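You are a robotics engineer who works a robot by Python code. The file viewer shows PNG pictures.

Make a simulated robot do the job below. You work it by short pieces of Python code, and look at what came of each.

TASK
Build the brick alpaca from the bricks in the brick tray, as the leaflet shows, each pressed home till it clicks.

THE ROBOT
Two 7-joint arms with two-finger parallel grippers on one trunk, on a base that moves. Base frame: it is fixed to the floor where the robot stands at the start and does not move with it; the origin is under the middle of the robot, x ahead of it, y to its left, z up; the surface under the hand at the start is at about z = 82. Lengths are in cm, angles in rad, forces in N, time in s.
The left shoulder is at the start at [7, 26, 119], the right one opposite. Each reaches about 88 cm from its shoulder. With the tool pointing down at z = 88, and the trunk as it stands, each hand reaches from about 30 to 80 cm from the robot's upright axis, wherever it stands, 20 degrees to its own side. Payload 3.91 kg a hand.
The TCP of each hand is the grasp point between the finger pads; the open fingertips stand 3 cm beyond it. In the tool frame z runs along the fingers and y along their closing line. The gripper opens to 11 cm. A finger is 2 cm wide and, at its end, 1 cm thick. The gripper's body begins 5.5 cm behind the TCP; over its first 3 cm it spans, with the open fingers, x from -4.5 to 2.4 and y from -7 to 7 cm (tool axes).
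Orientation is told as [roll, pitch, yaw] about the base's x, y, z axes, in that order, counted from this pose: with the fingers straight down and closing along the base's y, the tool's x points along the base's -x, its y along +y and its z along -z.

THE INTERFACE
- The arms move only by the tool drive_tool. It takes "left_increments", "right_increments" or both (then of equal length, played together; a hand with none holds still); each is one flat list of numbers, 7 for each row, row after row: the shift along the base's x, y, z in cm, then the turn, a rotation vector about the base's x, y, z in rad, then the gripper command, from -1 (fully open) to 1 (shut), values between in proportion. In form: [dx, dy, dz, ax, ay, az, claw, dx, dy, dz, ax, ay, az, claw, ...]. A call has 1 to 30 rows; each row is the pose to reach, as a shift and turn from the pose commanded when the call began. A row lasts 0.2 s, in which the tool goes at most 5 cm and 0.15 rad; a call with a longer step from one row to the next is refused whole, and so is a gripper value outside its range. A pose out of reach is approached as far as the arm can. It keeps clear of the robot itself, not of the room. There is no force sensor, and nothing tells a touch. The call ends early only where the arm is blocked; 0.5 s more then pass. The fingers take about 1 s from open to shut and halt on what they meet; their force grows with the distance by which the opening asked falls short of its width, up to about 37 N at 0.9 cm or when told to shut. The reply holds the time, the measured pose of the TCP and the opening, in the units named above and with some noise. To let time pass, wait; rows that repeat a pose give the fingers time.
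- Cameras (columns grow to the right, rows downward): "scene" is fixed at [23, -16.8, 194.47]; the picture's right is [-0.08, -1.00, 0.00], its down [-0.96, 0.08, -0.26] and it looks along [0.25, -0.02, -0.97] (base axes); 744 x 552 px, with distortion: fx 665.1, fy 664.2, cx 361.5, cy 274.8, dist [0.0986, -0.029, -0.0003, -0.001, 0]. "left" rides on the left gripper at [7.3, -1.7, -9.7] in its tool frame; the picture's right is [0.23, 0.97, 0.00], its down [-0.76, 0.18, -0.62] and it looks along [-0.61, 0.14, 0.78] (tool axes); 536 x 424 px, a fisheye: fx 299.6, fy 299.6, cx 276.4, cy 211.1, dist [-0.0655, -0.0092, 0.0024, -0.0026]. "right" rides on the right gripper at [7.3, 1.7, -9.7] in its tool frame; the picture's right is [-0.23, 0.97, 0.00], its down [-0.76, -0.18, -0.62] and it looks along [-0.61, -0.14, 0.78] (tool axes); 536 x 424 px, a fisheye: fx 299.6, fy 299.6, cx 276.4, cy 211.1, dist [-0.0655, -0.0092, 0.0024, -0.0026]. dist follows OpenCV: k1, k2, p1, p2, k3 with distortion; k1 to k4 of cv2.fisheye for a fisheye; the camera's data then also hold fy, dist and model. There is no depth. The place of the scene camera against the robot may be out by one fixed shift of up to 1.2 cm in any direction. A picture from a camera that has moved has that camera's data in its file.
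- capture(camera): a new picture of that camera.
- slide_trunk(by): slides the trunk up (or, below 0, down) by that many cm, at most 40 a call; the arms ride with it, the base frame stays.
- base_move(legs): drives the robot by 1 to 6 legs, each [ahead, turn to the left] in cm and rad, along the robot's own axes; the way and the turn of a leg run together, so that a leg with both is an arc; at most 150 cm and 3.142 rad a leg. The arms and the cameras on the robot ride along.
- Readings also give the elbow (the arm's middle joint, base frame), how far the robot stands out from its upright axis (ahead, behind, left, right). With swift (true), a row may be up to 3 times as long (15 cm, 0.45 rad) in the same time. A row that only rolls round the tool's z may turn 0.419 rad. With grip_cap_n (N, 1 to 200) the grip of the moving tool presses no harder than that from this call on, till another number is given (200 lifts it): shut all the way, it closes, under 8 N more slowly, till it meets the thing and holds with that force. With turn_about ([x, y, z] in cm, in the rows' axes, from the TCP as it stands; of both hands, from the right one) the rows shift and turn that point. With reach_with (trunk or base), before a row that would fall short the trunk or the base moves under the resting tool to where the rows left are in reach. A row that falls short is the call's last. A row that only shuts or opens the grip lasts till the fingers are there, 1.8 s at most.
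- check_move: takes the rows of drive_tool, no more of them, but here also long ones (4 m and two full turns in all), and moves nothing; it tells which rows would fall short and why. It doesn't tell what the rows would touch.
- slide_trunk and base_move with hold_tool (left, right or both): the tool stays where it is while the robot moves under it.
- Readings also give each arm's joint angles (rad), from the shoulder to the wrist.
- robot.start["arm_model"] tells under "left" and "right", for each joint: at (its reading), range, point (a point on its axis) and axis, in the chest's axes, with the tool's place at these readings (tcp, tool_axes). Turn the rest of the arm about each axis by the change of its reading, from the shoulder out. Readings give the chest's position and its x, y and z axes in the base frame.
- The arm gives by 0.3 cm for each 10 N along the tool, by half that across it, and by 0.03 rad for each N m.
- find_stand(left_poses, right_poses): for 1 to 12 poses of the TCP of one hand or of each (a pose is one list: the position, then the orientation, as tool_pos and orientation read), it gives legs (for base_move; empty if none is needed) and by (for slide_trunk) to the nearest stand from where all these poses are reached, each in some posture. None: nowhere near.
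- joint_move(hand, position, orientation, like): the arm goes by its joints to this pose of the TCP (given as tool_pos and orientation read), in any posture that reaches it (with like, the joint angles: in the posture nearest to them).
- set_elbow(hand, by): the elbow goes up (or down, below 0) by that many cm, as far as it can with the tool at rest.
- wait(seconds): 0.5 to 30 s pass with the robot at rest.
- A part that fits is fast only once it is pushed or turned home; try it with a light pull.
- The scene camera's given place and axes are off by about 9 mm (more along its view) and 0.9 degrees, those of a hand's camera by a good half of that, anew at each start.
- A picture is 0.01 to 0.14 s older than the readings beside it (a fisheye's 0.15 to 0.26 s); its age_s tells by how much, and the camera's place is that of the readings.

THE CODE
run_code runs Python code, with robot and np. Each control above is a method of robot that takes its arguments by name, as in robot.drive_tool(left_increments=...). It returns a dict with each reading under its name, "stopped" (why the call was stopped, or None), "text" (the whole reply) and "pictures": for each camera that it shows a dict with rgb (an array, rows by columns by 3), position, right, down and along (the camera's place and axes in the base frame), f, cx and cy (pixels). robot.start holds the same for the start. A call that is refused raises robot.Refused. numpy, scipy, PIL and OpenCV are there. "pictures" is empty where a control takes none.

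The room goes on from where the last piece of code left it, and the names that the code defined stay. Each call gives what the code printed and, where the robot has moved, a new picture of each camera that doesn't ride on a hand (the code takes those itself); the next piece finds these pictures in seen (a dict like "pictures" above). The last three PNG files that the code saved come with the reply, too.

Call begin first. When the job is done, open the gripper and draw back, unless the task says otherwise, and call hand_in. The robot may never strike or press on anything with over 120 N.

Request:
begin()

```text
The code runs in /workdir/runs/start0.
t: 0.0
left_tool_pos: [38.14, 6.23, 117.15]
left_orientation: [-0.001, -0.002, 0.0]
left_width: 11.02
left_joint angles: [2.229, 0.208, -1.491, 2.016, -1.459, 0.672, -2.838]
left_elbow: [36.62, 30.87, 141.83]
right_tool_pos: [50.04, -29.85, 114.14]
right_orientation: [-0.001, -0.001, 0.0]
right_width: 11.01
right_joint angles: [2.328, 0.623, -2.04, 1.789, -1.459, 0.583, 2.625]
right_elbow: [31.39, -45.8, 139.91]
trunk travel left (down, up): [-70.0, 24.0]
robot x, y, heading: [-0.18, -0.16, 0.005]
stands out: [55.4, 28.4, 37.1, 53.8]
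chest position: [0.06, -0.13, 118.94]
chest axes: [[1.0, 0.0, -0.0002], [0.0, 1.0, 0.0001], [0.0002, -0.0001, 1.0]]
at 0 s; pictures: scene
```

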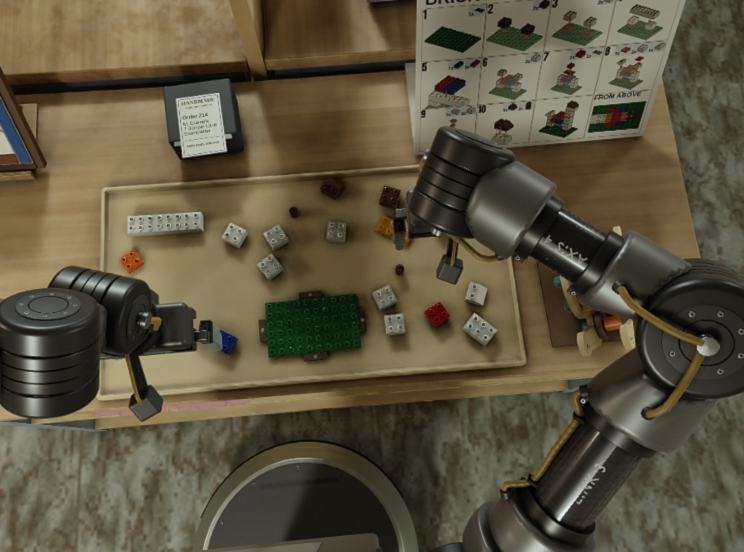

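```python
import numpy as np, cv2, json
from PIL import Image
print(robot.start.keys())
for k,v in robot.start.items():
    if k not in('pictures',): print(k, v)
for c in ['scene','left','right']:
    r=robot.capture(camera=c)
    p=r['pictures'][c]
    print({k:v for k,v in p.items() if k!='rgb'})
    im=Image.fromarray(p['rgb'])
    im.resize((im.width*2,im.height*2),Image.LANCZOS).save(c+'.png')
```

```text
dict_keys(['stopped', 'text', 't', 'left_tool_pos', 'left_orientation', 'left_width', 'left_joint angles', 'left_elbow', 'right_tool_pos', 'right_orientation', 'right_width', 'right_joint angles', 'right_elbow', 'trunk travel left (down, up)', 'robot x, y, heading', 'stands out', 'chest position', 'chest axes', 'pictures', 'arm_model'])
stopped None
text t: 0.0
left_tool_pos: [38.14, 6.23, 117.15]
left_orientation: [-0.001, -0.002, 0.0]
left_width: 11.02
left_joint angles: [2.229, 0.208, -1.491, 2.016, -1.459, 0.672, -2.838]
left_elbow: [36.62, 30.87, 141.83]
right_tool_pos: [50.04, -29.85, 114.14]
right_orientation: [-0.001, -0.001, 0.0]
right_width: 11.01
right_joint angles: [2.328, 0.623, -2.04, 1.789, -1.459, 0.583, 2.625]
right_elbow: [31.39, -45.8, 139.91]
trunk travel left (down, up): [-70.0, 24.0]
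robot x, y, heading: [-0.18, -0.16, 0.005]
stands out: [55.4, 28.4, 37.1, 53.8]
chest position: [0.06, -0.13, 118.94]
chest axes: [[1.0, 0.0, -0.0002], [0.0, 1.0, 0.0001], [0.0002, -0.0001, 1.0]]
t 0.0
left_tool_pos [38.14, 6.23, 117.15]
left_orientation [-0.001, -0.002, 0.0]
left_width 11.02
left_joint angles [2.229, 0.208, -1.491, 2.016, -1.459, 0.672, -2.838]
left_elbow [36.62, 30.87, 141.83]
right_tool_pos [50.04, -29.85, 114.14]
right_orientation [-0.001, -0.001, 0.0]
right_width 11.01
right_joint angles [2.328, 0.623, -2.04, 1.789, -1.459, 0.583, 2.625]
right_elbow [31.39, -45.8, 139.91]
trunk travel left (down, up) [-70.0, 24.0]
robot x, y, heading [-0.18, -0.16, 0.005]
stands out [55.4, 28.4, 37.1, 53.8]
chest position [0.06, -0.13, 118.94]
chest axes [[1.0, 0.0, -0.0002], [0.0, 1.0, 0.0001], [0.0002, -0.0001, 1.0]]
arm_model {'left': {'at': [2.22931, 0.20822, -1.48981, 2.01655, -1.45997, 0.6716, -2.83825], 'range': [[-1.15192, 2.96706], [-0.40143, 2.56563], [-2.56563, 2.56563], [0.03491, 2.51327], [-1.46608, 1.46608], [-2.00713, 2.00713], [-3.00197, 3.00197]], 'point': [[6.98, 18.79, 0.01], [6.98, 26.03, 0.01], [15.76, 28.37, 6.8], [36.61, 30.83, 23.26], [33.56, 7.61, 23.18], [38.16, 6.17, 17.11], [38.16, 6.17, 11.61]], 'axis': [[0.0, -1.0, 0.0001], [-0.6121, 0.0001, 0.7908], [-0.7737, -0.2068, -0.5989], [0.6233, -0.0793, -0.7779], [-0.747, 0.2339, -0.6224], [0.2988, 0.9543, -0.0001], [-0.0001, 0.0001, 1.0]], 'slides': [False, False, False, False, False, False, False], 'tcp': [38.16, 6.17, -1.89], 'tool_axes': [[-1.0, 0.0, -0.0001], [0.0, 1.0, -0.0001], [0.0001, -0.0001, -1.0]]}, 'right': {'at': [2.32775, 0.62396, -2.04012, 1.78966, -1.45997, 0.58311, 2.62463], 'range': [[-1.15192, 2.96706], [-0.40143, 2.56563], [-2.56563, 2.56563], [0.03491, 2.51327], [-1.46608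, 1.46608], [-2.00713, 2.00713], [-3.00197, 3.00197]], 'point': [[6.98, -18.77, 0.01], [6.98, -26.0, 0.01], [13.68, -32.63, 6.34], [31.44, -45.86, 21.2], [46.33, -27.8, 20.75], [50.04, -29.91, 14.28], [50.04, -29.91, 8.78]], 'axis': [[0.0, -1.0, 0.0001], [0.6868, -0.0001, -0.7268], [0.5899, -0.5841, 0.5575], [-0.4206, 0.3671, 0.8297], [0.7255, -0.413, 0.5505], [0.4949, 0.8689, -0.0003], [-0.0003, -0.0001, -1.0]], 'slides': [False, False, False, False, False, False, False], 'tcp': [50.03, -29.92, -4.72], 'tool_axes': [[-1.0, 0.0007, 0.0003], [0.0007, 1.0, -0.0001], [-0.0003, -0.0001, -1.0]]}}
{'position': array([ 23.  , -16.8 , 194.47]), 'right': array([-0.0826, -0.9966,  0.    ]), 'down': array([-0.9636,  0.0799, -0.2553]), 'along': array([ 0.2544, -0.0211, -0.9669]), 'f': 665.1, 'cx': 361.5, 'cy': 274.8, 'fy': 664.2, 'dist': array([ 0.0986, -0.029 , -0.0003, -0.001 ,  0.    ]), 'model': 'radial', 'age_s': 0.021}
{'position': array([ 30.92,   4.44, 126.75]), 'right': array([-0.2262,  0.9741,  0.0014]), 'down': array([0.7626, 0.1762, 0.6223]), 'along': array([ 0.606 ,  0.1418, -0.7828]), 'f': 299.6, 'cx': 276.4, 'cy': 211.1, 'fy': 299.6, 'dist': array([-0.0655, -0.0092,  0.0024, -0.0026]), 'model': 'fisheye', 'age_s': 0.249}
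{'position': array([ 42.74, -28.11, 124.02]), 'right': array([ 0.2271,  0.9739, -0.    ]), 'down': array([ 0.7616, -0.1776,  0.6233]), 'along': array([ 0.607 , -0.1416, -0.7819]), 'f': 299.6, 'cx': 276.4, 'cy': 211.1, 'fy': 299.6, 'dist': array([-0.0655, -0.0092,  0.0024, -0.0026]), 'model': 'fisheye', 'age_s': 0.223}
at 0 s; pictures: scene.png, left.png, right.png
```

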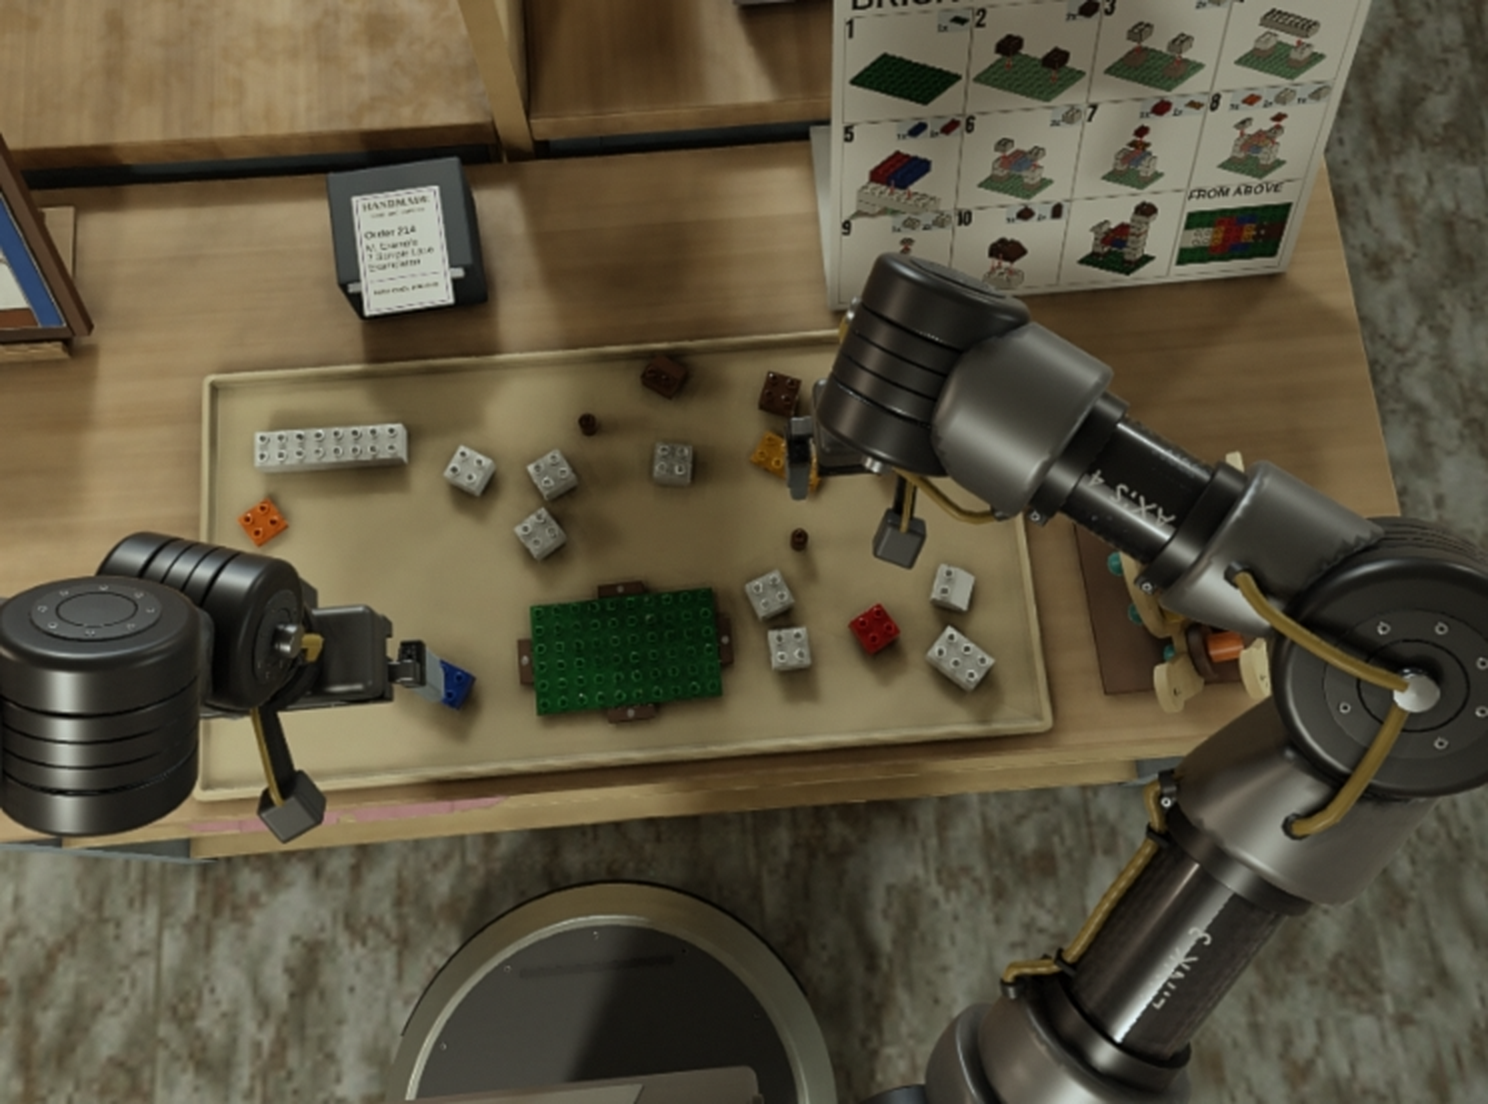

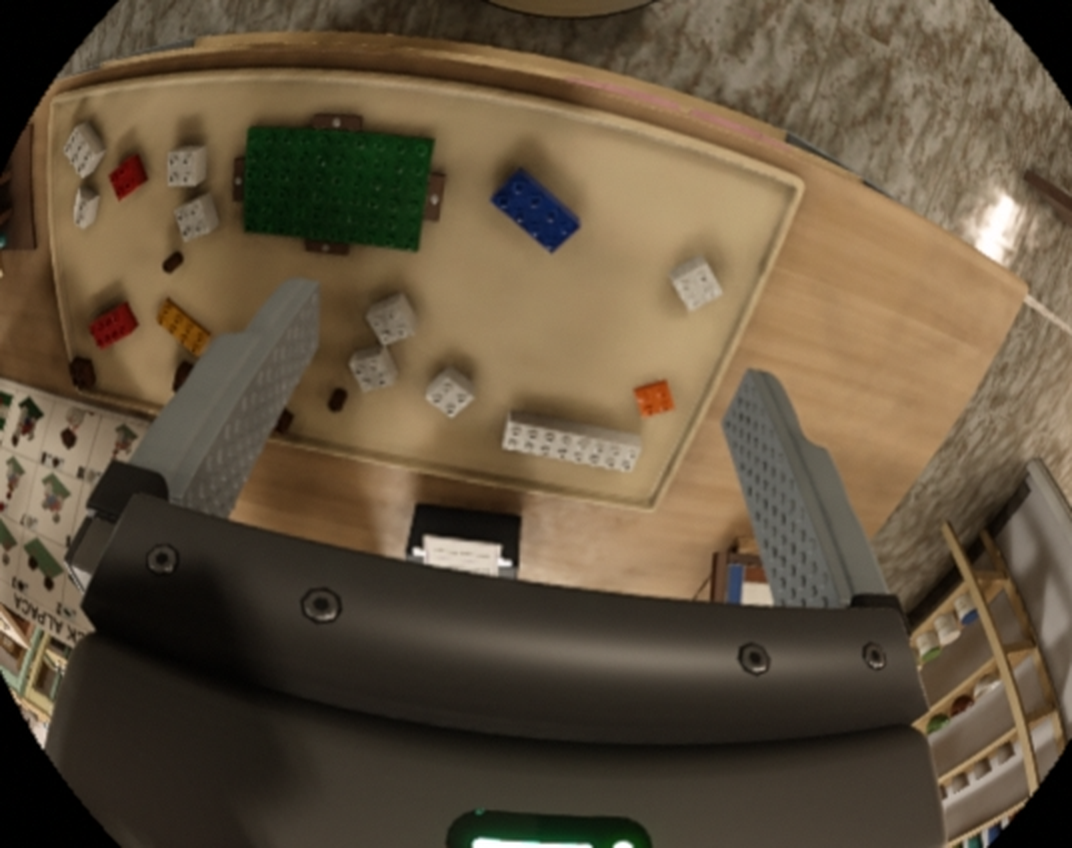

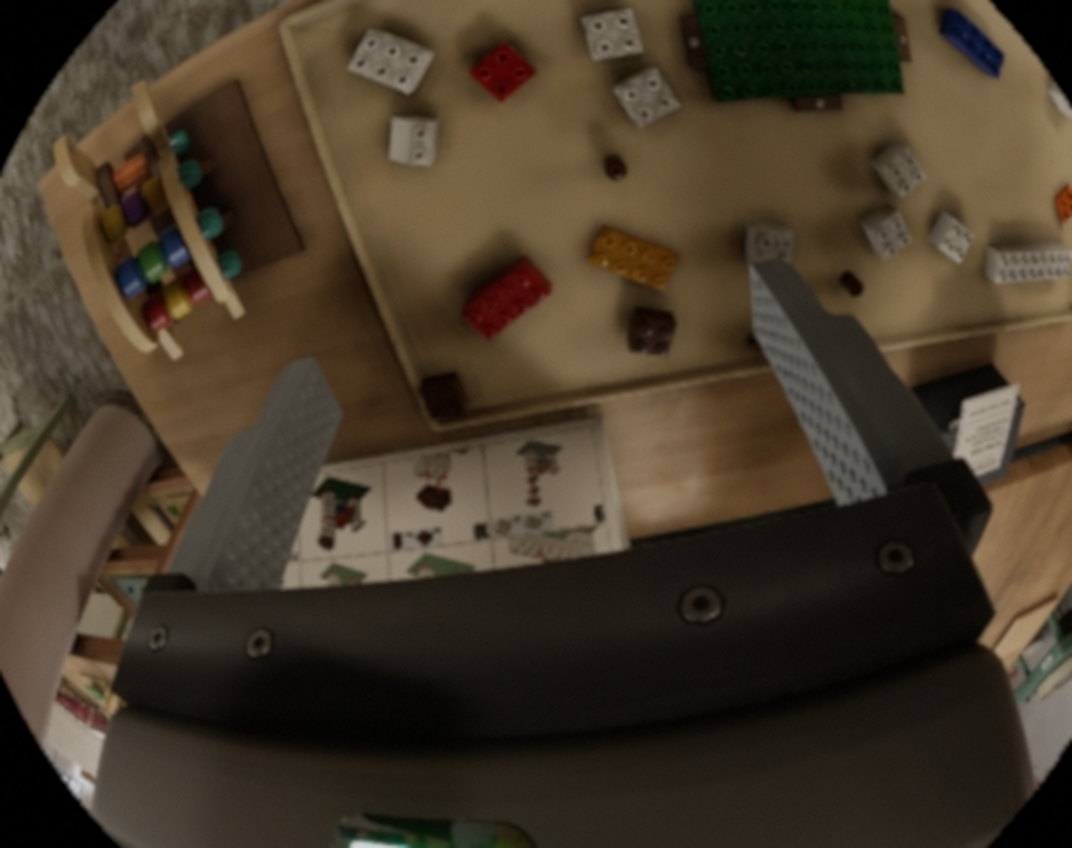

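```python
import time, os
print(os.getcwd())
src = r'''
import numpy as np, cv2, time
from PIL import Image, ImageDraw
from scipy.spatial.transform import Rotation as Rot
R0=np.diag([-1.,1,-1])
def R_of(o): return Rot.from_euler('xyz',o).as_matrix()@R0
def o_of(R): return Rot.from_matrix(R@R0.T).as_euler('xyz')
def camR(p): return np.stack([p['right'],p['down'],p['along']],1)
def Kmat(p): return np.array([[p['f'],0,p['cx']],[0,p.get('fy',p['f']),p['cy']],[0,0,1.]])
def proj(p,X):
    X=np.atleast_2d(np.asarray(X,float)); c=(X-p['position'])@camR(p)
    if p['model']=='fisheye':
        r=np.hypot(c[:,0],c[:,1]); th=np.arctan2(r,c[:,2]); k=p['dist']
        td=th*(1+k[0]*th**2+k[1]*th**4+k[2]*th**6+k[3]*th**8)
        s=td/np.maximum(r,1e-9)
        return np.stack([p['f']*c[:,0]*s+p['cx'],p['fy']*c[:,1]*s+p['cy']],1)
    x=c[:,0]/c[:,2]; y=c[:,1]/c[:,2]; k1,k2,p1,p2,k3=p['dist']; r2=x*x+y*y
    d=1+k1*r2+k2*r2**2+k3*r2**3
    return np.stack([p['f']*(x*d+2*p1*x*y+p2*(r2+2*x*x))+p['cx'],p['fy']*(y*d+p1*(r2+2*y*y)+2*p2*x*y)+p['cy']],1)
def rays(p,uv):
    uv=np.atleast_2d(np.asarray(uv,float))
    if p['model']=='fisheye':
        x=(uv[:,0]-p['cx'])/p['f']; y=(uv[:,1]-p['cy'])/p['fy']; td=np.hypot(x,y); th=td.copy(); k=p['dist']
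        for i in range(20):
            f=th*(1+k[0]*th**2+k[1]*th**4+k[2]*th**6+k[3]*th**8)-td
            df=1+3*k[0]*th**2+5*k[1]*th**4+7*k[2]*th**6+9*k[3]*th**8
            th-=f/df
        s=np.sin(th)/np.maximum(td,1e-9); c=np.stack([x*s,y*s,np.cos(th)],1)
    else:
        n=cv2.undistortPoints(uv.reshape(-1,1,2),Kmat(p),np.array(p['dist'])).reshape(-1,2)
        c=np.c_[n,np.ones(len(n))]; c/=np.linalg.norm(c,axis=1)[:,None]
    return c@camR(p).T
def onz(p,uv,z):
    d=rays(p,uv); t=(z-p['position'][2])/d[:,2]
    return p['position']+d*t[:,None]
def tri(obs):
    A=np.zeros((3,3)); b=np.zeros(3)
    for p,uv in obs:
        d=rays(p,uv)[0]; M=np.eye(3)-np.outer(d,d); A+=M; b+=M@p['position']
    X=np.linalg.solve(A,b)
    return X,[np.round(proj(p,X)[0]-np.array(uv),1) for p,uv in obs]
def save(img,name,s=1):
    im=Image.fromarray(np.ascontiguousarray(img))
    if s!=1: im=im.resize((int(im.width*s),int(im.height*s)),Image.BICUBIC)
    im.save(name)
def plane_view(p,O,U,V,w,h,ppc,img=None):
    # picture of the plane O+u*U+v*V, u in 0..w, v in 0..h (cm)
    u,v=np.meshgrid((np.arange(int(w*ppc))+.5)/ppc,(np.arange(int(h*ppc))+.5)/ppc)
    X=np.asarray(O)+u.reshape(-1,1)*np.asarray(U)+v.reshape(-1,1)*np.asarray(V)
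    uv=proj(p,X).astype(np.float32)
    return cv2.remap(p['rgb'] if img is None else img,uv[:,0].reshape(u.shape),uv[:,1].reshape(u.shape),cv2.INTER_CUBIC)
def top_view(p,cx,cy,z,w,h,ppc,img=None):
    # up = +x, right = -y
    return plane_view(p,[cx+h/2,cy+w/2,z],[0,-1,0],[-1,0,0],w,h,ppc,img)
'''
open('/workdir/h1.py','w').write(src); exec(src)
S=robot.start['pictures']['scene']
for n,uv,z in [('plate FL',(265,303),83),('plate FR',(357,294),83),('plate NR',(361,348),83),('plate NL',(268,357),83),('leaf BL',(417,154),82),('leaf BR',(643,135),82),('trayFL',(103,189),83),('trayNR',(525,364),83),('trayNL',(99,399),83)]:
    print(n,onz(S,uv,z).round(1))
```

```text
/workdir/runs/start0
plate FL [[48.7 -2.4 83. ]]
plate FR [[ 49.  -18.2  83. ]]
plate NR [[ 39.6 -18.1  83. ]]
plate NL [[39.4 -2.5 83. ]]
leaf BL [[ 74.6 -31.3  82. ]]
leaf BR [[ 74.6 -72.4  82. ]]
trayFL [[71.7 24.9 83. ]]
trayNR [[ 34.8 -45.1  83. ]]
trayNL [[35. 25. 83.]]
at 0 s; pictures: none, as the robot has not moved
```

```python
for uv,y in [((416,0),-31.3),((683,0),-72.4),((665,65),-72.4)]:
    d=rays(S,uv)[0]; t=(y-S['position'][1])/d[1]; print((S['position']+t*d).round(1))
acc=np.mean([robot.capture(camera='scene')['pictures']['scene']['rgb'].astype(float) for i in range(6)],0).astype(np.uint8)
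tl=np.radians(15)
V=np.array([-np.sin(tl),0,-np.cos(tl)])
im=plane_view(S,np.array([74.6,-30,82])-V*32,[0,-1,0],V,44,33,30,acc)
save(im,'a.png')
```

```text
[ 92.2 -31.3 101.2]
[ 87.3 -72.4 102. ]
[ 81.4 -72.4  93.5]
at 0 s; pictures: a.png
```

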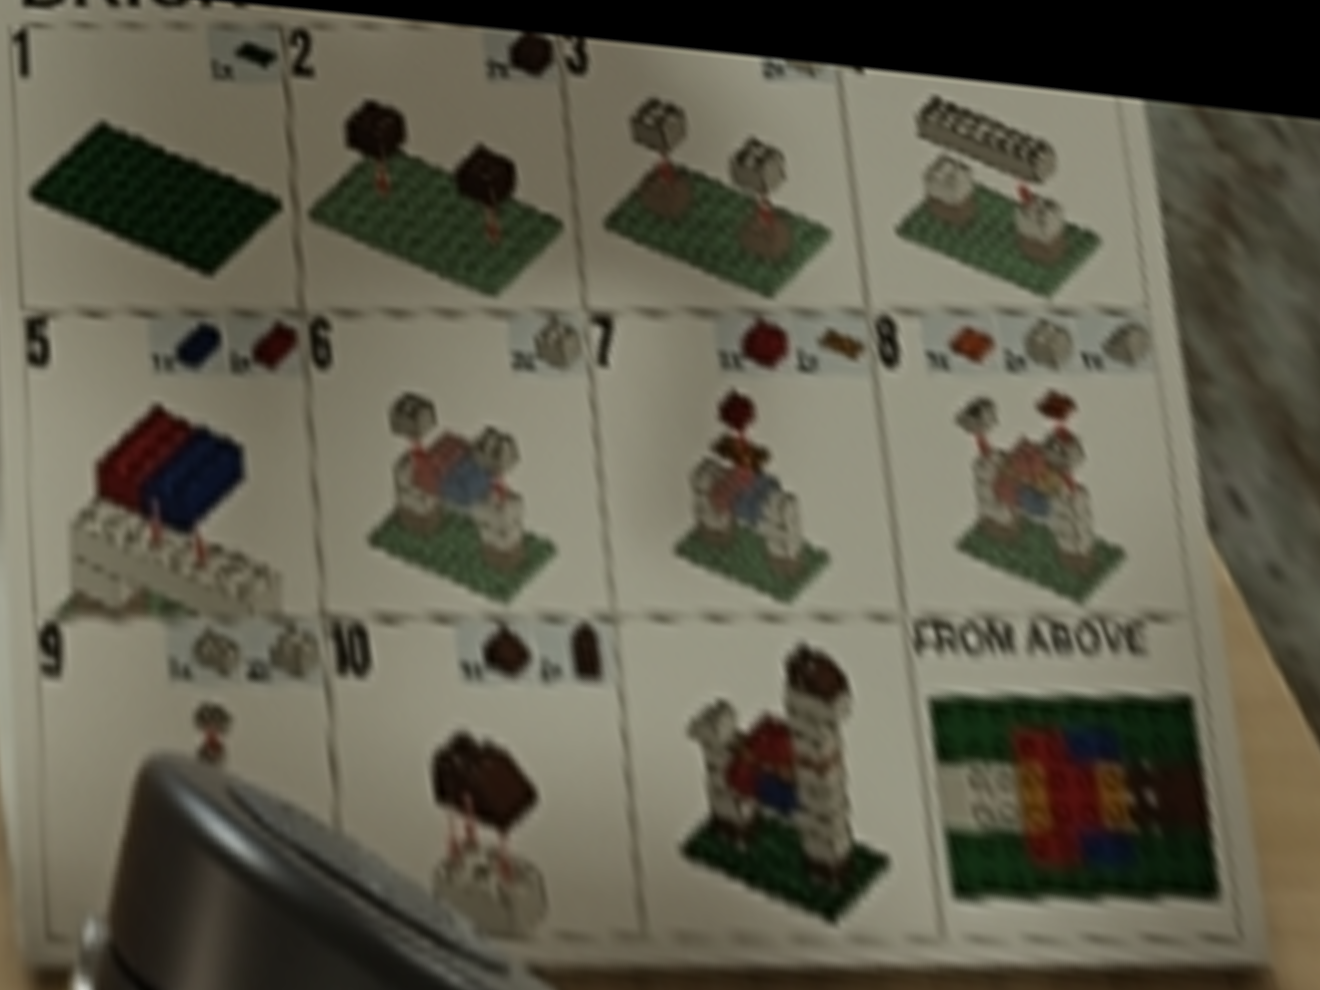

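```python
src = r'''
CMD={}; GRIP={'left':-1.,'right':-1.}; LAST={}
def meas(r,h): return np.array(r[h+'_tool_pos'],float),R_of(r[h+'_orientation'])
def read(n=1):
    rs=[robot.capture(camera='scene') for i in range(n)]
    out=dict(rs[-1])
    for k in ['left_tool_pos','right_tool_pos','left_orientation','right_orientation','left_width','right_width']:
        out[k]=np.mean([r[k] for r in rs],0)
    return out
def sync(h=None,n=4):
    r=read(n)
    for hh in ([h] if h else ['left','right']): CMD[hh]=meas(r,hh)
def g_of(w): return float(np.clip(1-2*w/11.,-1,1))
def rows_to(h,wps,step=3.0,rstep=0.12):
    p0,Rc=CMD[h]; rows=[]; p,R=p0,Rc
    for (q,Q,g) in wps:
        q=np.array(q,float)
        rv=Rot.from_matrix(Q@R.T).as_rotvec()
        n=int(max(1,np.ceil(np.linalg.norm(q-p)/step-1e-6),np.ceil(np.linalg.norm(rv)/rstep-1e-6)))
        for i in range(1,n+1):
            pi=p+(q-p)*i/n; Ri=Rot.from_rotvec(rv*i/n).as_matrix()@R
            rows.append((pi,Ri,g))
        p,R=q,Q
    return rows
def flat(h,rows):
    p0,Rc=CMD[h]; f=[]
    for p,R,g in rows: f+=list(p-p0)+list(Rot.from_matrix(R@Rc.T).as_rotvec())+[g]
    return [float(x) for x in f]
def run_rows(h,rows,quiet=False,**kw):
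    for i in range(0,len(rows),30):
        ch=rows[i:i+30]
        r=robot.drive_tool(**{h+'_increments':flat(h,ch)},**kw); LAST['r']=r
        GRIP[h]=ch[-1][2]; CMD[h]=(ch[-1][0].copy(),ch[-1][1].copy())
        mp,mR=meas(r,h); e=mp-CMD[h][0]; er=Rot.from_matrix(mR@CMD[h][1].T).as_rotvec()
        if r['stopped'] or np.linalg.norm(e)>1.5 or 'short' in r['text']:
            print('STOP',r['stopped'],'err',e.round(2),er.round(3)); print(r['text']); sync(h); raise RuntimeError('move stopped')
    if not quiet: print(h,'at',mp.round(2),np.round(r[h+'_orientation'],3),'w',r[h+'_width'],'err',e.round(2),er.round(3),'t',r['t'])
    return r
def go(h,pos=None,R=None,g=None,step=3.0,rstep=0.12,quiet=False,hold=0,**kw):
    pos=CMD[h][0] if pos is None else np.array(pos,float)
    R=CMD[h][1] if R is None else (R_of(R) if np.ndim(R)==1 else R)
    g=GRIP[h] if g is None else g
    rows=rows_to(h,[(pos,R,g)],step,rstep); rows+=[rows[-1]]*hold
    return run_rows(h,rows,quiet,**kw)
def rel(h,d,**kw): return go(h,CMD[h][0]+np.array(d,float),**kw)
def check(h,pos,R):
    R=R_of(R) if np.ndim(R)==1 else R
    rows=rows_to(h,[(pos,R,GRIP[h])],8,0.3)
    return robot.check_move(**{h+'_increments':flat(h,rows)})['text']
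def snap(c,n=3):
    rs=[robot.capture(camera=c) for i in range(n)]
    ps=[r['pictures'][c] for r in rs]; p=dict(ps[-1])
    p['rgb']=np.mean([q['rgb'] for q in ps],0).round().astype(np.uint8)
    for k in ['position','right','down','along']: p[k]=np.mean([q[k] for q in ps],0)
    if c!='scene':
        p['tp']=np.mean([r[c+'_tool_pos'] for r in rs],0)
        p['tR']=Rot.from_matrix([R_of(r[c+'_orientation']) for r in rs]).mean().as_matrix()
        p['w']=np.mean([r[c+'_width'] for r in rs]); p['hand']=c; p['q']=rs[-1][c+'_joint angles']
    return p
def bright(img,g=1.0,gam=0.7):
    return (255*np.clip(img/255.*g,0,1)**gam).astype(np.uint8)
'''
open('/workdir/h2.py','w').write(src); exec(src)
rs=[robot.capture(camera='right') for i in range(8)]
print([r['right_tool_pos'] for r in rs],[r['right_orientation'] for r in rs],[r['t'] for r in rs])
print([r['pictures']['right']['position'] for r in rs])
sync()
print(check('right',[68,-50,110],[0,-0.7,0]))
```

```text
Traceback (most recent call last):
  File "code4", line 66, in <module>
    print([r['right_tool_pos'] for r in rs],[r['right_orientation'] for r in rs],[r['t'] for r in rs])
           ~^^^^^^^^^^^^^^^^^^
KeyError: 'right_tool_pos'
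at 0 s; pictures: none, as the robot has not moved
```

```python
print({k:v for k,v in rs[0].items() if k!='pictures'})
print([r['pictures']['right']['position'] for r in rs])
print([r['pictures']['right']['along'] for r in rs])
r=robot.wait(seconds=0.5); print(r['text']); print(r['pictures'].keys())
r=robot.wait(seconds=0.5); print(r['text'])
```

```text
{'stopped': None, 'text': 'taken', 'taken': ''}
[array([ 42.74, -28.11, 124.02]), array([ 42.74, -28.11, 124.02]), array([ 42.74, -28.11, 124.02]), array([ 42.74, -28.11, 124.02]), array([ 42.74, -28.11, 124.02]), array([ 42.74, -28.11, 124.02]), array([ 42.74, -28.11, 124.02]), array([ 42.74, -28.11, 124.02])]
[array([ 0.607 , -0.1416, -0.7819]), array([ 0.607 , -0.1416, -0.7819]), array([ 0.607 , -0.1416, -0.7819]), array([ 0.607 , -0.1416, -0.7819]), array([ 0.607 , -0.1416, -0.7819]), array([ 0.607 , -0.1416, -0.7819]), array([ 0.607 , -0.1416, -0.7819]), array([ 0.607 , -0.1416, -0.7819])]
t: 0.5
left_tool_pos: [38.14, 6.22, 117.15]
left_orientation: [-0.001, -0.002, 0.0]
left_width: 11.02
left_joint angles: [2.229, 0.208, -1.491, 2.016, -1.459, 0.672, -2.838]
left_elbow: [36.62, 30.87, 141.83]
right_tool_pos: [50.05, -29.85, 114.15]
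right_orientation: [-0.001, -0.001, 0.0]
right_width: 11.01
right_joint angles: [2.328, 0.625, -2.04, 1.789, -1.459, 0.583, 2.625]
right_elbow: [31.39, -45.8, 139.91]
trunk travel left (down, up): [-70.0, 24.0]
robot x, y, heading: [-0.18, -0.16, 0.005]
stands out: [55.4, 28.4, 37.1, 53.8]
chest position: [0.06, -0.13, 118.94]
chest axes: [[1.0, 0.0, -0.0002], [0.0, 1.0, 0.0001], [0.0002, -0.0001, 1.0]]
dict_keys([])
t: 1.0
left_tool_pos: [38.14, 6.22, 117.15]
left_orientation: [-0.001, -0.002, 0.0]
left_width: 11.02
left_joint angles: [2.229, 0.208, -1.491, 2.016, -1.459, 0.672, -2.838]
left_elbow: [36.62, 30.87, 141.83]
right_tool_pos: [50.04, -29.85, 114.15]
right_orientation: [-0.001, -0.001, 0.0]
right_width: 11.01
right_joint angles: [2.328, 0.623, -2.04, 1.789, -1.459, 0.583, 2.625]
right_elbow: [31.39, -45.8, 139.91]
trunk travel left (down, up): [-70.0, 24.0]
robot x, y, heading: [-0.18, -0.16, 0.005]
stands out: [55.4, 28.4, 37.1, 53.8]
chest position: [0.06, -0.13, 118.94]
chest axes: [[1.0, 0.0, -0.0002], [0.0, 1.0, 0.0001], [0.0002, -0.0001, 1.0]]
at 1 s; pictures: scene
```

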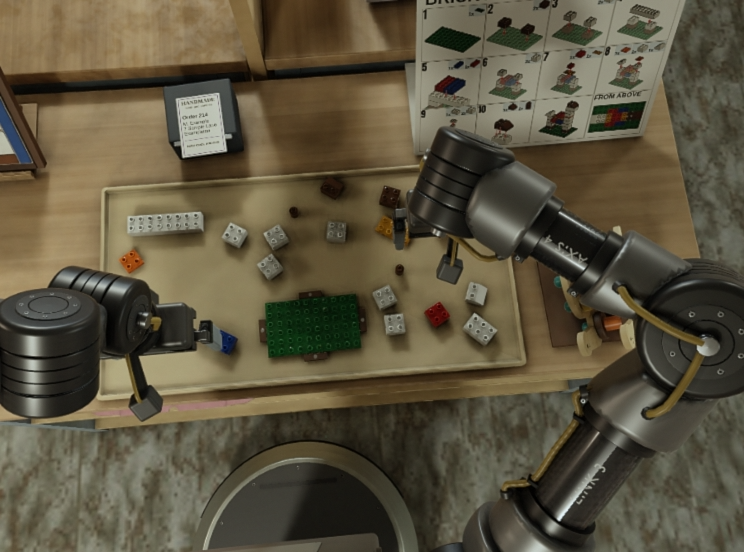

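```python
src = r'''
def read(n=1):
    r=robot.wait(seconds=0.5); LAST['r']=r
    return r
def snap(c,n=3,w=True):
    r=read() if w else LAST['r']
    ps=[robot.capture(camera=c)['pictures'][c] for i in range(n)]; p=dict(ps[-1])
    p['rgb']=np.mean([q['rgb'] for q in ps],0).round().astype(np.uint8)
    if c!='scene':
        p['tp'],p['tR']=meas(r,c); p['w']=r[c+'_width']; p['hand']=c; p['q']=r[c+'_joint angles']
    return p
'''
open('/workdir/h2.py','a').write(src); exec(src)
sync()
a=robot.capture(camera='right')['pictures']['right']['rgb'].astype(float); b=robot.capture(camera='right')['pictures']['right']['rgb'].astype(float)
print('noise',np.std(a-b))
print(check('right',[68,-50,110],[0,-0.7,0]))
```

```text
noise 1.222296092701173
every row is in reach
at 2 s; pictures: scene
```

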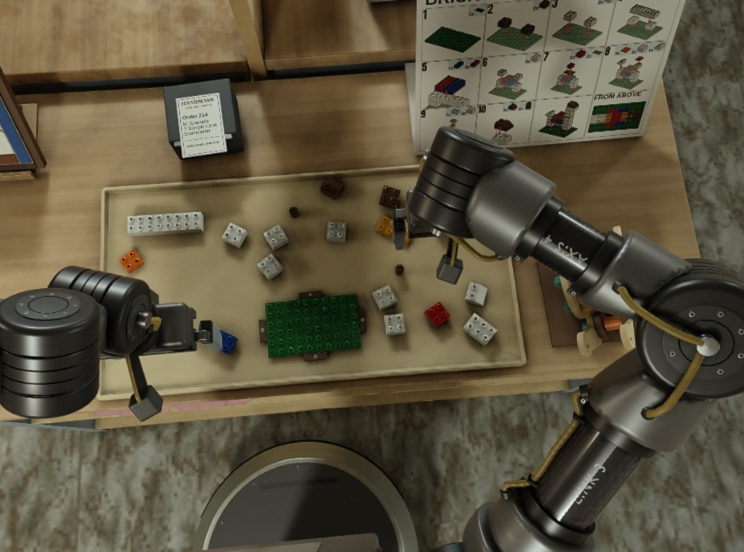

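```python
go('right',[68,-50,113],[0,-0.7,0])
L1=snap('right'); save(bright(L1['rgb'][::-1,::-1],1.3),'a.png',2)
S1=snap('scene')
```

```text
right at [ 67.86 -49.96 113.03] [-0.005 -0.696  0.004] w 11.01 err [-0.14  0.04  0.03] [-0.004  0.004  0.001] t 4.1
at 5 s; pictures: scene, a.png
```

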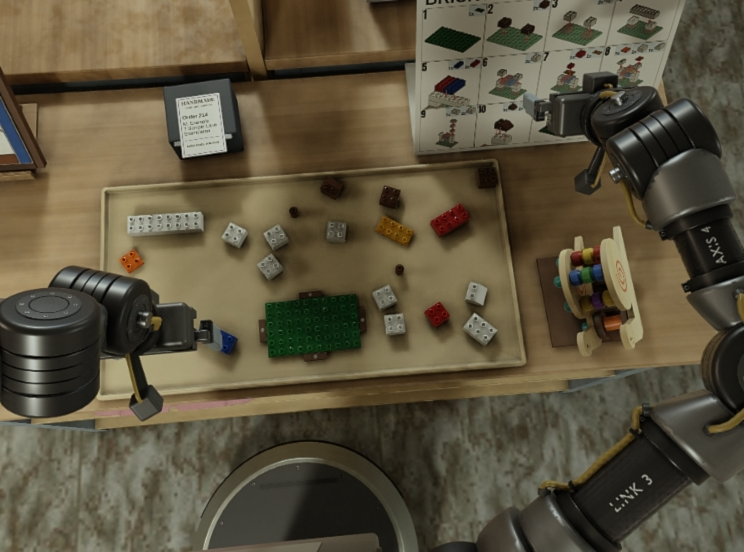

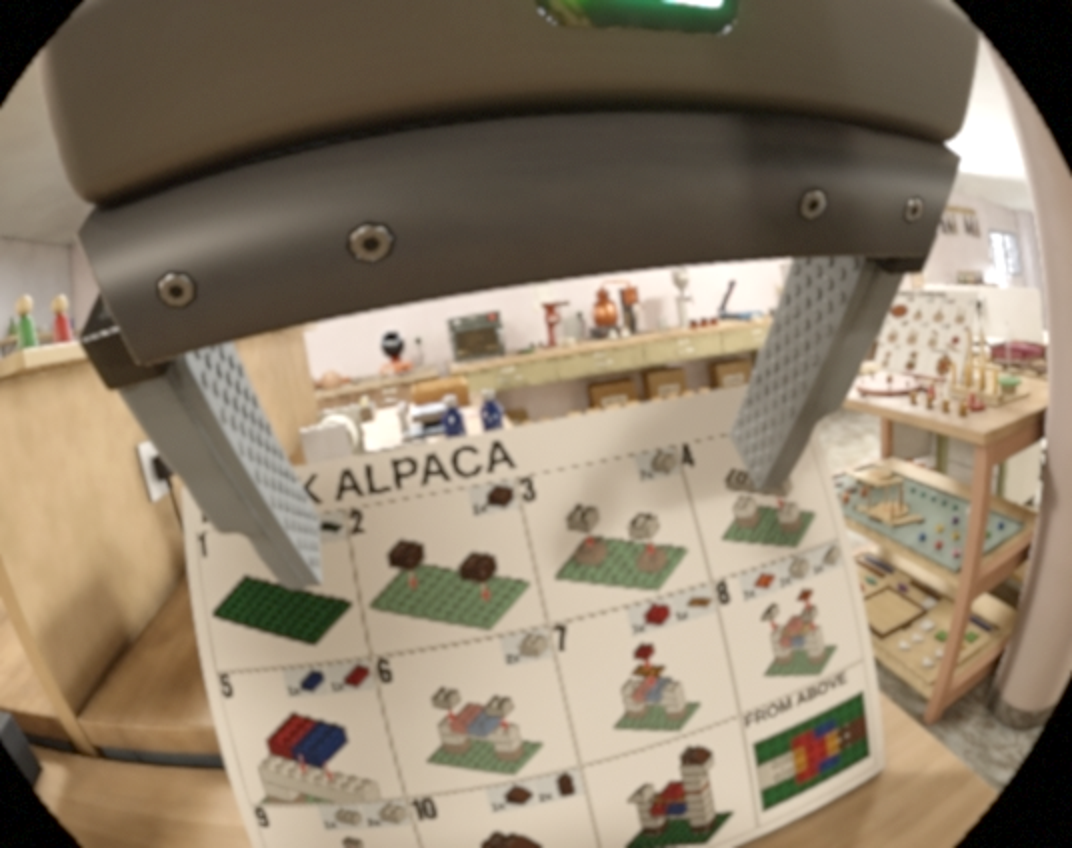

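```python
def unf(x,y): return (535-(x-.5)/2,423-(y-.5)/2)
P=[]
for a,b in [((373,657),(483,56.5)),((551,625),(544.5,51)),((714,579),(604,46)),((407,798),(477.5,104)),((741,714),(593,92.5))]:
    X,e=tri([(L1,unf(*a)),(S,(b[0]-.25,b[1]-.25))]); print(X.round(1),e); P.append(X)
P=np.array(P); c=P.mean(0); n=np.linalg.svd(P-c)[2][2]; print(c,n)
```

```text
[ 83.6 -42.   98.3] [array([ 3.3, -3.9]), array([ 2.9, -2.7])]
[ 83.1 -51.8  98.7] [array([ 4., -3.]), array([ 3.4, -1.4])]
[ 82.1 -60.8  99.7] [array([ 5. , -1.7]), array([4. , 0.2])]
[ 79.7 -41.9  90.2] [array([ 1.8, -3.8]), array([ 1.9, -2.9])]
[ 78.2 -60.9  92.4] [array([ 4.3, -1.7]), array([3.3, 0.1])]
[ 81.32850242 -51.4715504   95.88265918] [ 0.88248782 -0.11388809 -0.45633841]
at 5 s; pictures: none, as the robot has not moved
```

```python
CAMOFF={'right':np.array([7.3,1.7,-9.7]),'left':np.array([7.3,-1.7,-9.7])}
nrm=np.array([0.9,-0.03,-0.43]); nrm/=np.linalg.norm(nrm); Lc=np.array([81.5,-51.5,95.5])
def leaf_pose(cam,pitch):
    R=R_of([0,pitch,0]); tp=np.array(cam)-R@CAMOFF['right']
    pts=[tp+R@np.array(v) for v in [(-1,6.5,3),(-1,-6.5,3),(-4.5,7,-5.5),(-4.5,-7,-5.5)]]
    print('clear',[round(float((Lc-q)@nrm),1) for q in pts],'z',round(min(q[2] for q in pts),1))
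    return tp,R
LP=[]
for y in [-42,-59]:
    tp,R=leaf_pose([69,y,111.5],-0.45); go('right',tp,R); LP.append(snap('right',8))
for i,p in enumerate(LP): save(bright(p['rgb'][::-1,::-1],1.3),f'a{i}.png',2)
```

```text
clear [3.5, 3.1, 8.0, 7.5] z 103.7
right at [ 79.52 -43.69 106.09] [ 0.012 -0.453 -0.003] w 11.01 err [-0.27  0.01  0.15] [ 0.011 -0.003  0.002] t 6.9
clear [3.0, 2.6, 7.5, 7.0] z 103.7
STOP None err [-0.15 17.03  0.14] [ 0.008 -0.001 -0.   ]
t: 7.7
left_tool_pos: [38.25, 6.16, 117.02]
left_orientation: [-0.001, -0.002, 0.0]
left_width: 11.02
left_joint angles: [2.227, 0.208, -1.491, 2.018, -1.459, 0.668, -2.836]
left_elbow: [36.69, 31.08, 141.96]
right_tool_pos: [79.64, -43.67, 106.08]
right_orientation: [0.009, -0.451, -0.004]
right_width: 11.01
right_joint angles: [1.803, 0.281, -2.552, 0.326, -0.803, 0.829, 2.087]
right_elbow: [43.26, -34.97, 124.98]
right hand out of reach, approached as far as the arm can: row 1 (row 1: joint 3 at its end (1 is at the shoulder); short by 3.0 cm and 0.0 rad)
right joints allow a turn about the tool's z of: [0.873, -5.061]
trunk travel left (down, up): [-70.0, 24.0]
robot x, y, heading: [-0.18, -0.16, 0.005]
stands out: [81.9, 28.4, 37.1, 50.7]
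chest position: [0.14, 0.05, 119.12]
chest axes: [[1.0, 0.0001, -0.0004], [-0.0001, 1.0, -0.0001], [0.0004, 0.0001, 1.0]]
Traceback (most recent call last):
  File "code9", line 11, in <module>
    tp,R=leaf_pose([69,y,111.5],-0.45); go('right',tp,R); LP.append(snap('right',8))
                                        ~~^^^^^^^^^^^^^^
RuntimeError: move stopped
at 8 s; pictures: scene
```

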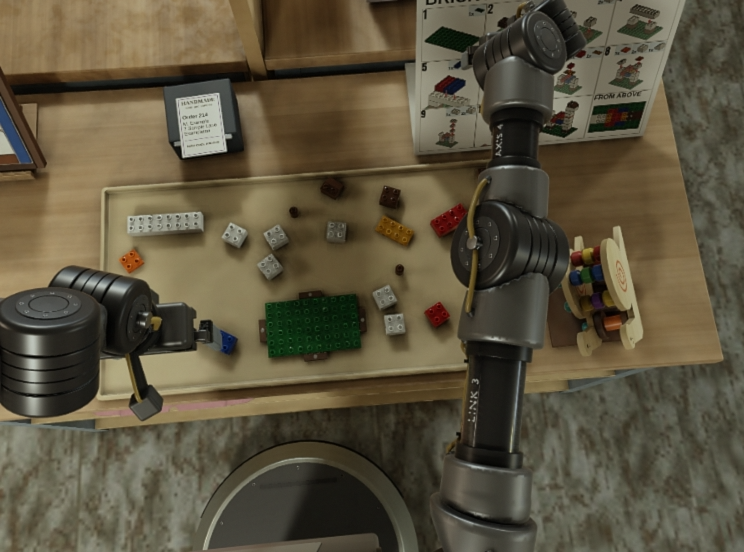

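```python
save(bright(LP[0]['rgb'][::-1,::-1],1.3),'a0.png',2)
for cam,pitch in [([68,-42,110],-0.8),([67,-59,109],-0.8),([64,-58,101],-0.6),([64,-42,101],-0.6)]:
    tp,R=leaf_pose(cam,pitch); print(tp.round(1),check('right',tp,R))
```

```text
clear [4.2, 3.8, 11.1, 10.7] z 107.1
[ 80.  -43.7 108.5] every row is in reach
clear [4.1, 3.7, 11.1, 10.7] z 106.1
[ 79.  -60.7 107.5] every row is in reach
clear [3.0, 2.6, 8.6, 8.2] z 95.2
[ 75.5 -59.7  97.1] every row is in reach
clear [3.4, 3.0, 9.1, 8.6] z 95.2
[ 75.5 -43.7  97.1] every row is in reach
at 8 s; pictures: scene, a0.png
```

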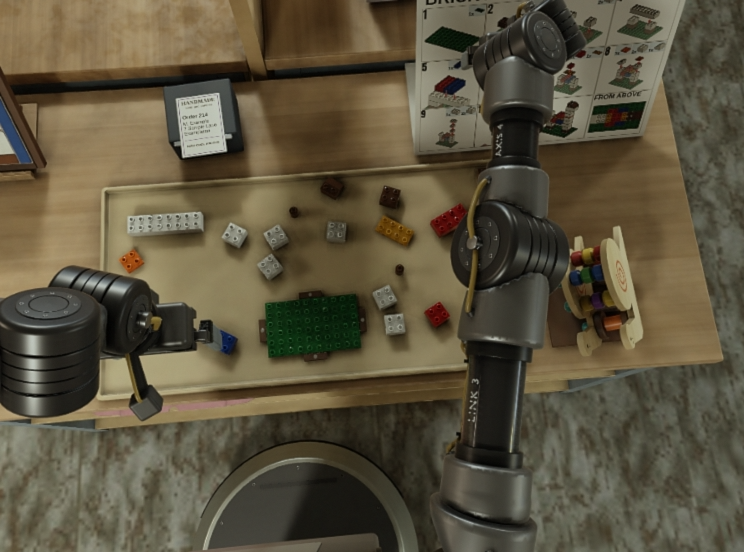

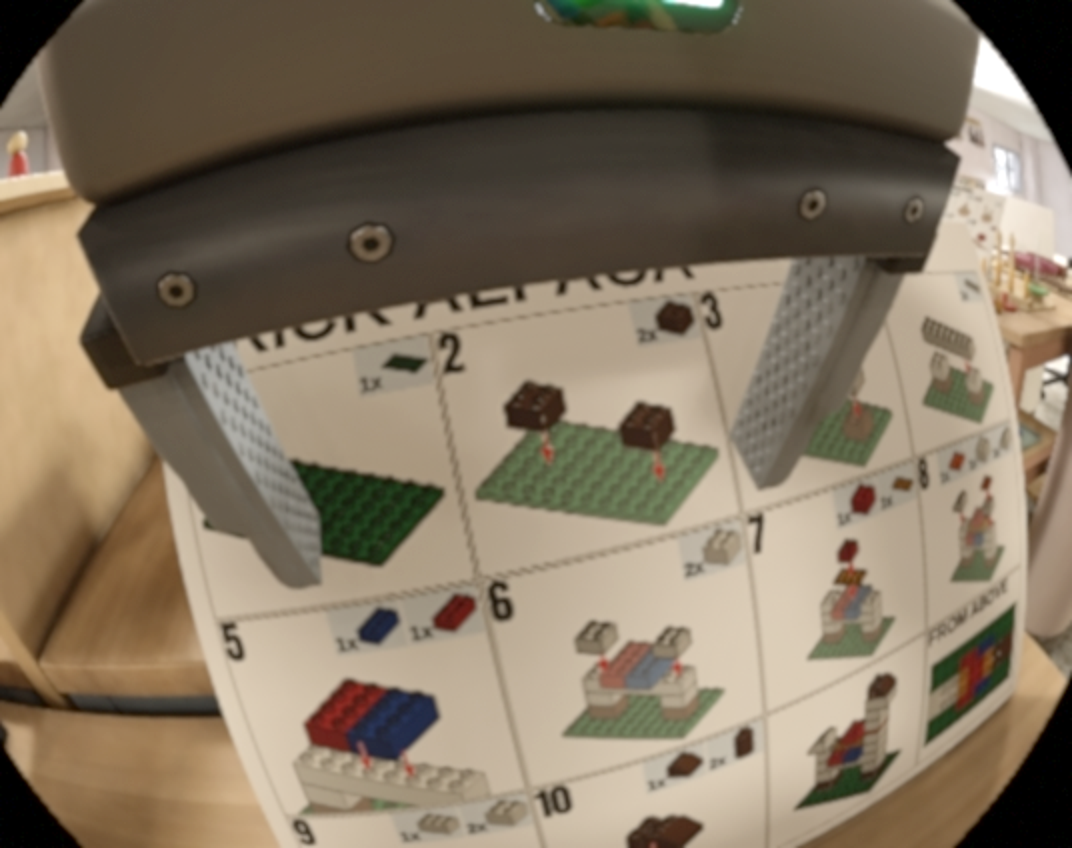

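```python
for cam,pitch in [([67,-52,109],-0.8),([67,-62,108],-0.8),([64.5,-61,103],-0.65),([63.5,-52,100],-0.55),([63.5,-40,100],-0.55)]:
    tp,R=leaf_pose(cam,pitch); go('right',tp,R,step=2.5); LP.append(snap('right',8))
go('right',[62,-42,112],[0,-0.3,0])
from scipy.signal import fftconvolve
def deconv(img,sig=1.1,it=15):
    x=(img/255.)**2.2+1e-3; e=x.copy()
    for i in range(it):
        b=cv2.GaussianBlur(e,(0,0),sig); e=e*cv2.GaussianBlur(x/b,(0,0),sig)
    return (255*np.clip(e,0,1)**(1/2.2)).astype(np.uint8)
U=np.cross([0,0,1],-nrm); U/=np.linalg.norm(U); V=np.cross(nrm,U); print(U,V)
def leaf(p,u0,v0,w,h,ppc): return bright(plane_view(p,Lc+u0*U+v0*V,U,V,w,h,ppc,deconv(p['rgb'])),1.25,0.75)
save(leaf(LP[2],-2,-14,24,22,50),'a0.png'); save(leaf(LP[3],-2,-6,24,22,50),'a1.png'); save(leaf(LP[5],-22,-6,24,22,50),'a2.png')
```

```text
clear [4.3, 4.0, 11.3, 10.9] z 106.1
right at [ 78.98 -53.61 107.45] [ 0.001 -0.794 -0.002] w 11.01 err [-0.06  0.09 -0.03] [ 0.001  0.006 -0.001] t 9.8
clear [3.6, 3.2, 10.6, 10.1] z 105.1
STOP None err [-0.09  0.93  0.08] [-0.004  0.004  0.004]
t: 11.8
left_tool_pos: [38.23, 6.19, 117.01]
left_orientation: [-0.001, -0.002, 0.0]
left_width: 11.02
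left_joint angles: [2.231, 0.208, -1.491, 2.014, -1.461, 0.672, -2.84]
left_elbow: [36.63, 30.82, 142.52]
right_tool_pos: [78.95, -62.77, 106.56]
right_orientation: [-0.006, -0.796, 0.008]
right_width: 11.01
right_joint angles: [1.709, 0.606, -2.564, 0.241, -0.201, 0.785, 2.192]
right_elbow: [39.09, -46.0, 120.72]
right hand out of reach, approached as far as the arm can: row 5 (row 5: joint 3 at its end (1 is at the shoulder); short by 0.7 cm and 0.0 rad)
right joints allow a turn about the tool's z of: [0.873, -5.236]
trunk travel left (down, up): [-70.0, 24.0]
robot x, y, heading: [-0.18, -0.16, 0.005]
stands out: [81.7, 28.4, 37.2, 69.8]
chest position: [-0.01, -0.04, 118.95]
chest axes: [[1.0, 0.0, -0.0003], [0.0, 1.0, -0.0003], [0.0003, 0.0003, 1.0]]
Traceback (most recent call last):
  File "code11", line 3, in <module>
    tp,R=leaf_pose(cam,pitch); go('right',tp,R,step=2.5); LP.append(snap('right',8))
                               ~~^^^^^^^^^^^^^^^^^^^^^^^
RuntimeError: move stopped
at 12 s; pictures: scene
```

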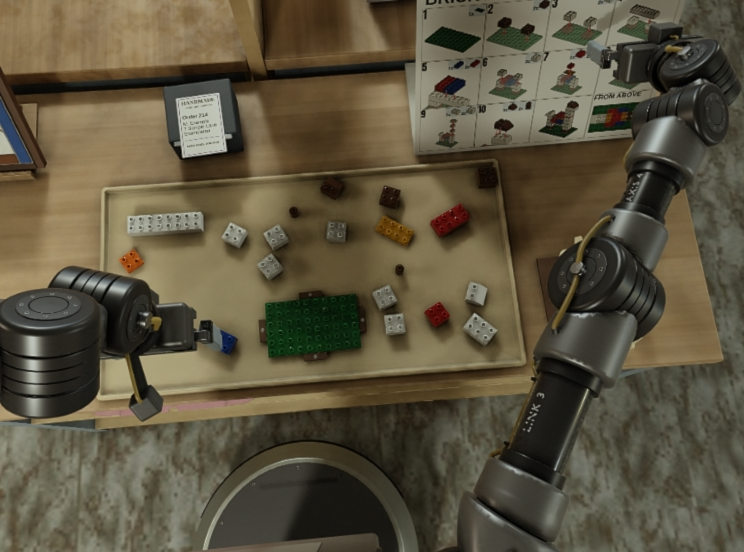

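```python
LP.append(snap('right',8))
def deconv(img,sig=1.1,it=15):
    x=(img/255.)**2.2+1e-3; e=x.copy()
    for i in range(it):
        b=cv2.GaussianBlur(e,(0,0),sig); e=e*cv2.GaussianBlur(x/b,(0,0),sig)
    return (255*np.clip(e,0,1)**(1/2.2)).astype(np.uint8)
U=np.cross([0,0,1],-nrm); U/=np.linalg.norm(U); V=np.cross(nrm,U); print(U,V)
def leaf(p,u0,v0,w,h,ppc): return bright(plane_view(p,Lc+u0*U+v0*V,U,V,w,h,ppc,deconv(p['rgb'])),1.25,0.75)
for cam,pitch in [([64,-60,102.5],-0.65),([63.5,-52,100],-0.55),([63.5,-40,100],-0.55)]:
    tp,R=leaf_pose(cam,pitch); go('right',tp,R,step=2.5); LP.append(snap('right',8))
go('right',[62,-42,112],[0,-0.3,0])
save(leaf(LP[2],-2,-14,24,22,50),'a0.png'); save(leaf(LP[3],-2,-6,24,22,50),'a1.png'); save(leaf(LP[5],-22,-6,24,22,50),'a2.png')
```

```text
[-0.03331483 -0.99944491  0.        ] [-0.43066666  0.01435556 -0.90239689]
clear [3.6, 3.2, 9.6, 9.2] z 97.4
right at [ 75.71 -61.69  98.98] [ 0.002 -0.651  0.001] w 11.01 err [ 0.03  0.01 -0.22] [ 0.002 -0.001  0.002] t 14.1
clear [3.1, 2.7, 8.4, 8.0] z 93.5
right at [ 74.85 -53.84  95.14] [ 0.001 -0.552 -0.003] w 11.01 err [ 0.06 -0.14 -0.41] [ 0.001 -0.002 -0.002] t 15.8
clear [3.5, 3.1, 8.7, 8.3] z 93.5
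right at [ 74.79 -41.66  95.23] [ 0.001 -0.552 -0.003] w 11.01 err [-0.    0.04 -0.32] [ 0.001 -0.002 -0.002] t 17.7
right at [ 62.06 -42.12 111.96] [-0.001 -0.297 -0.001] w 11.01 err [ 0.06 -0.12 -0.04] [-0.001  0.003 -0.001] t 20.7
at 21 s; pictures: scene, a0.png, a1.png, a2.png
```

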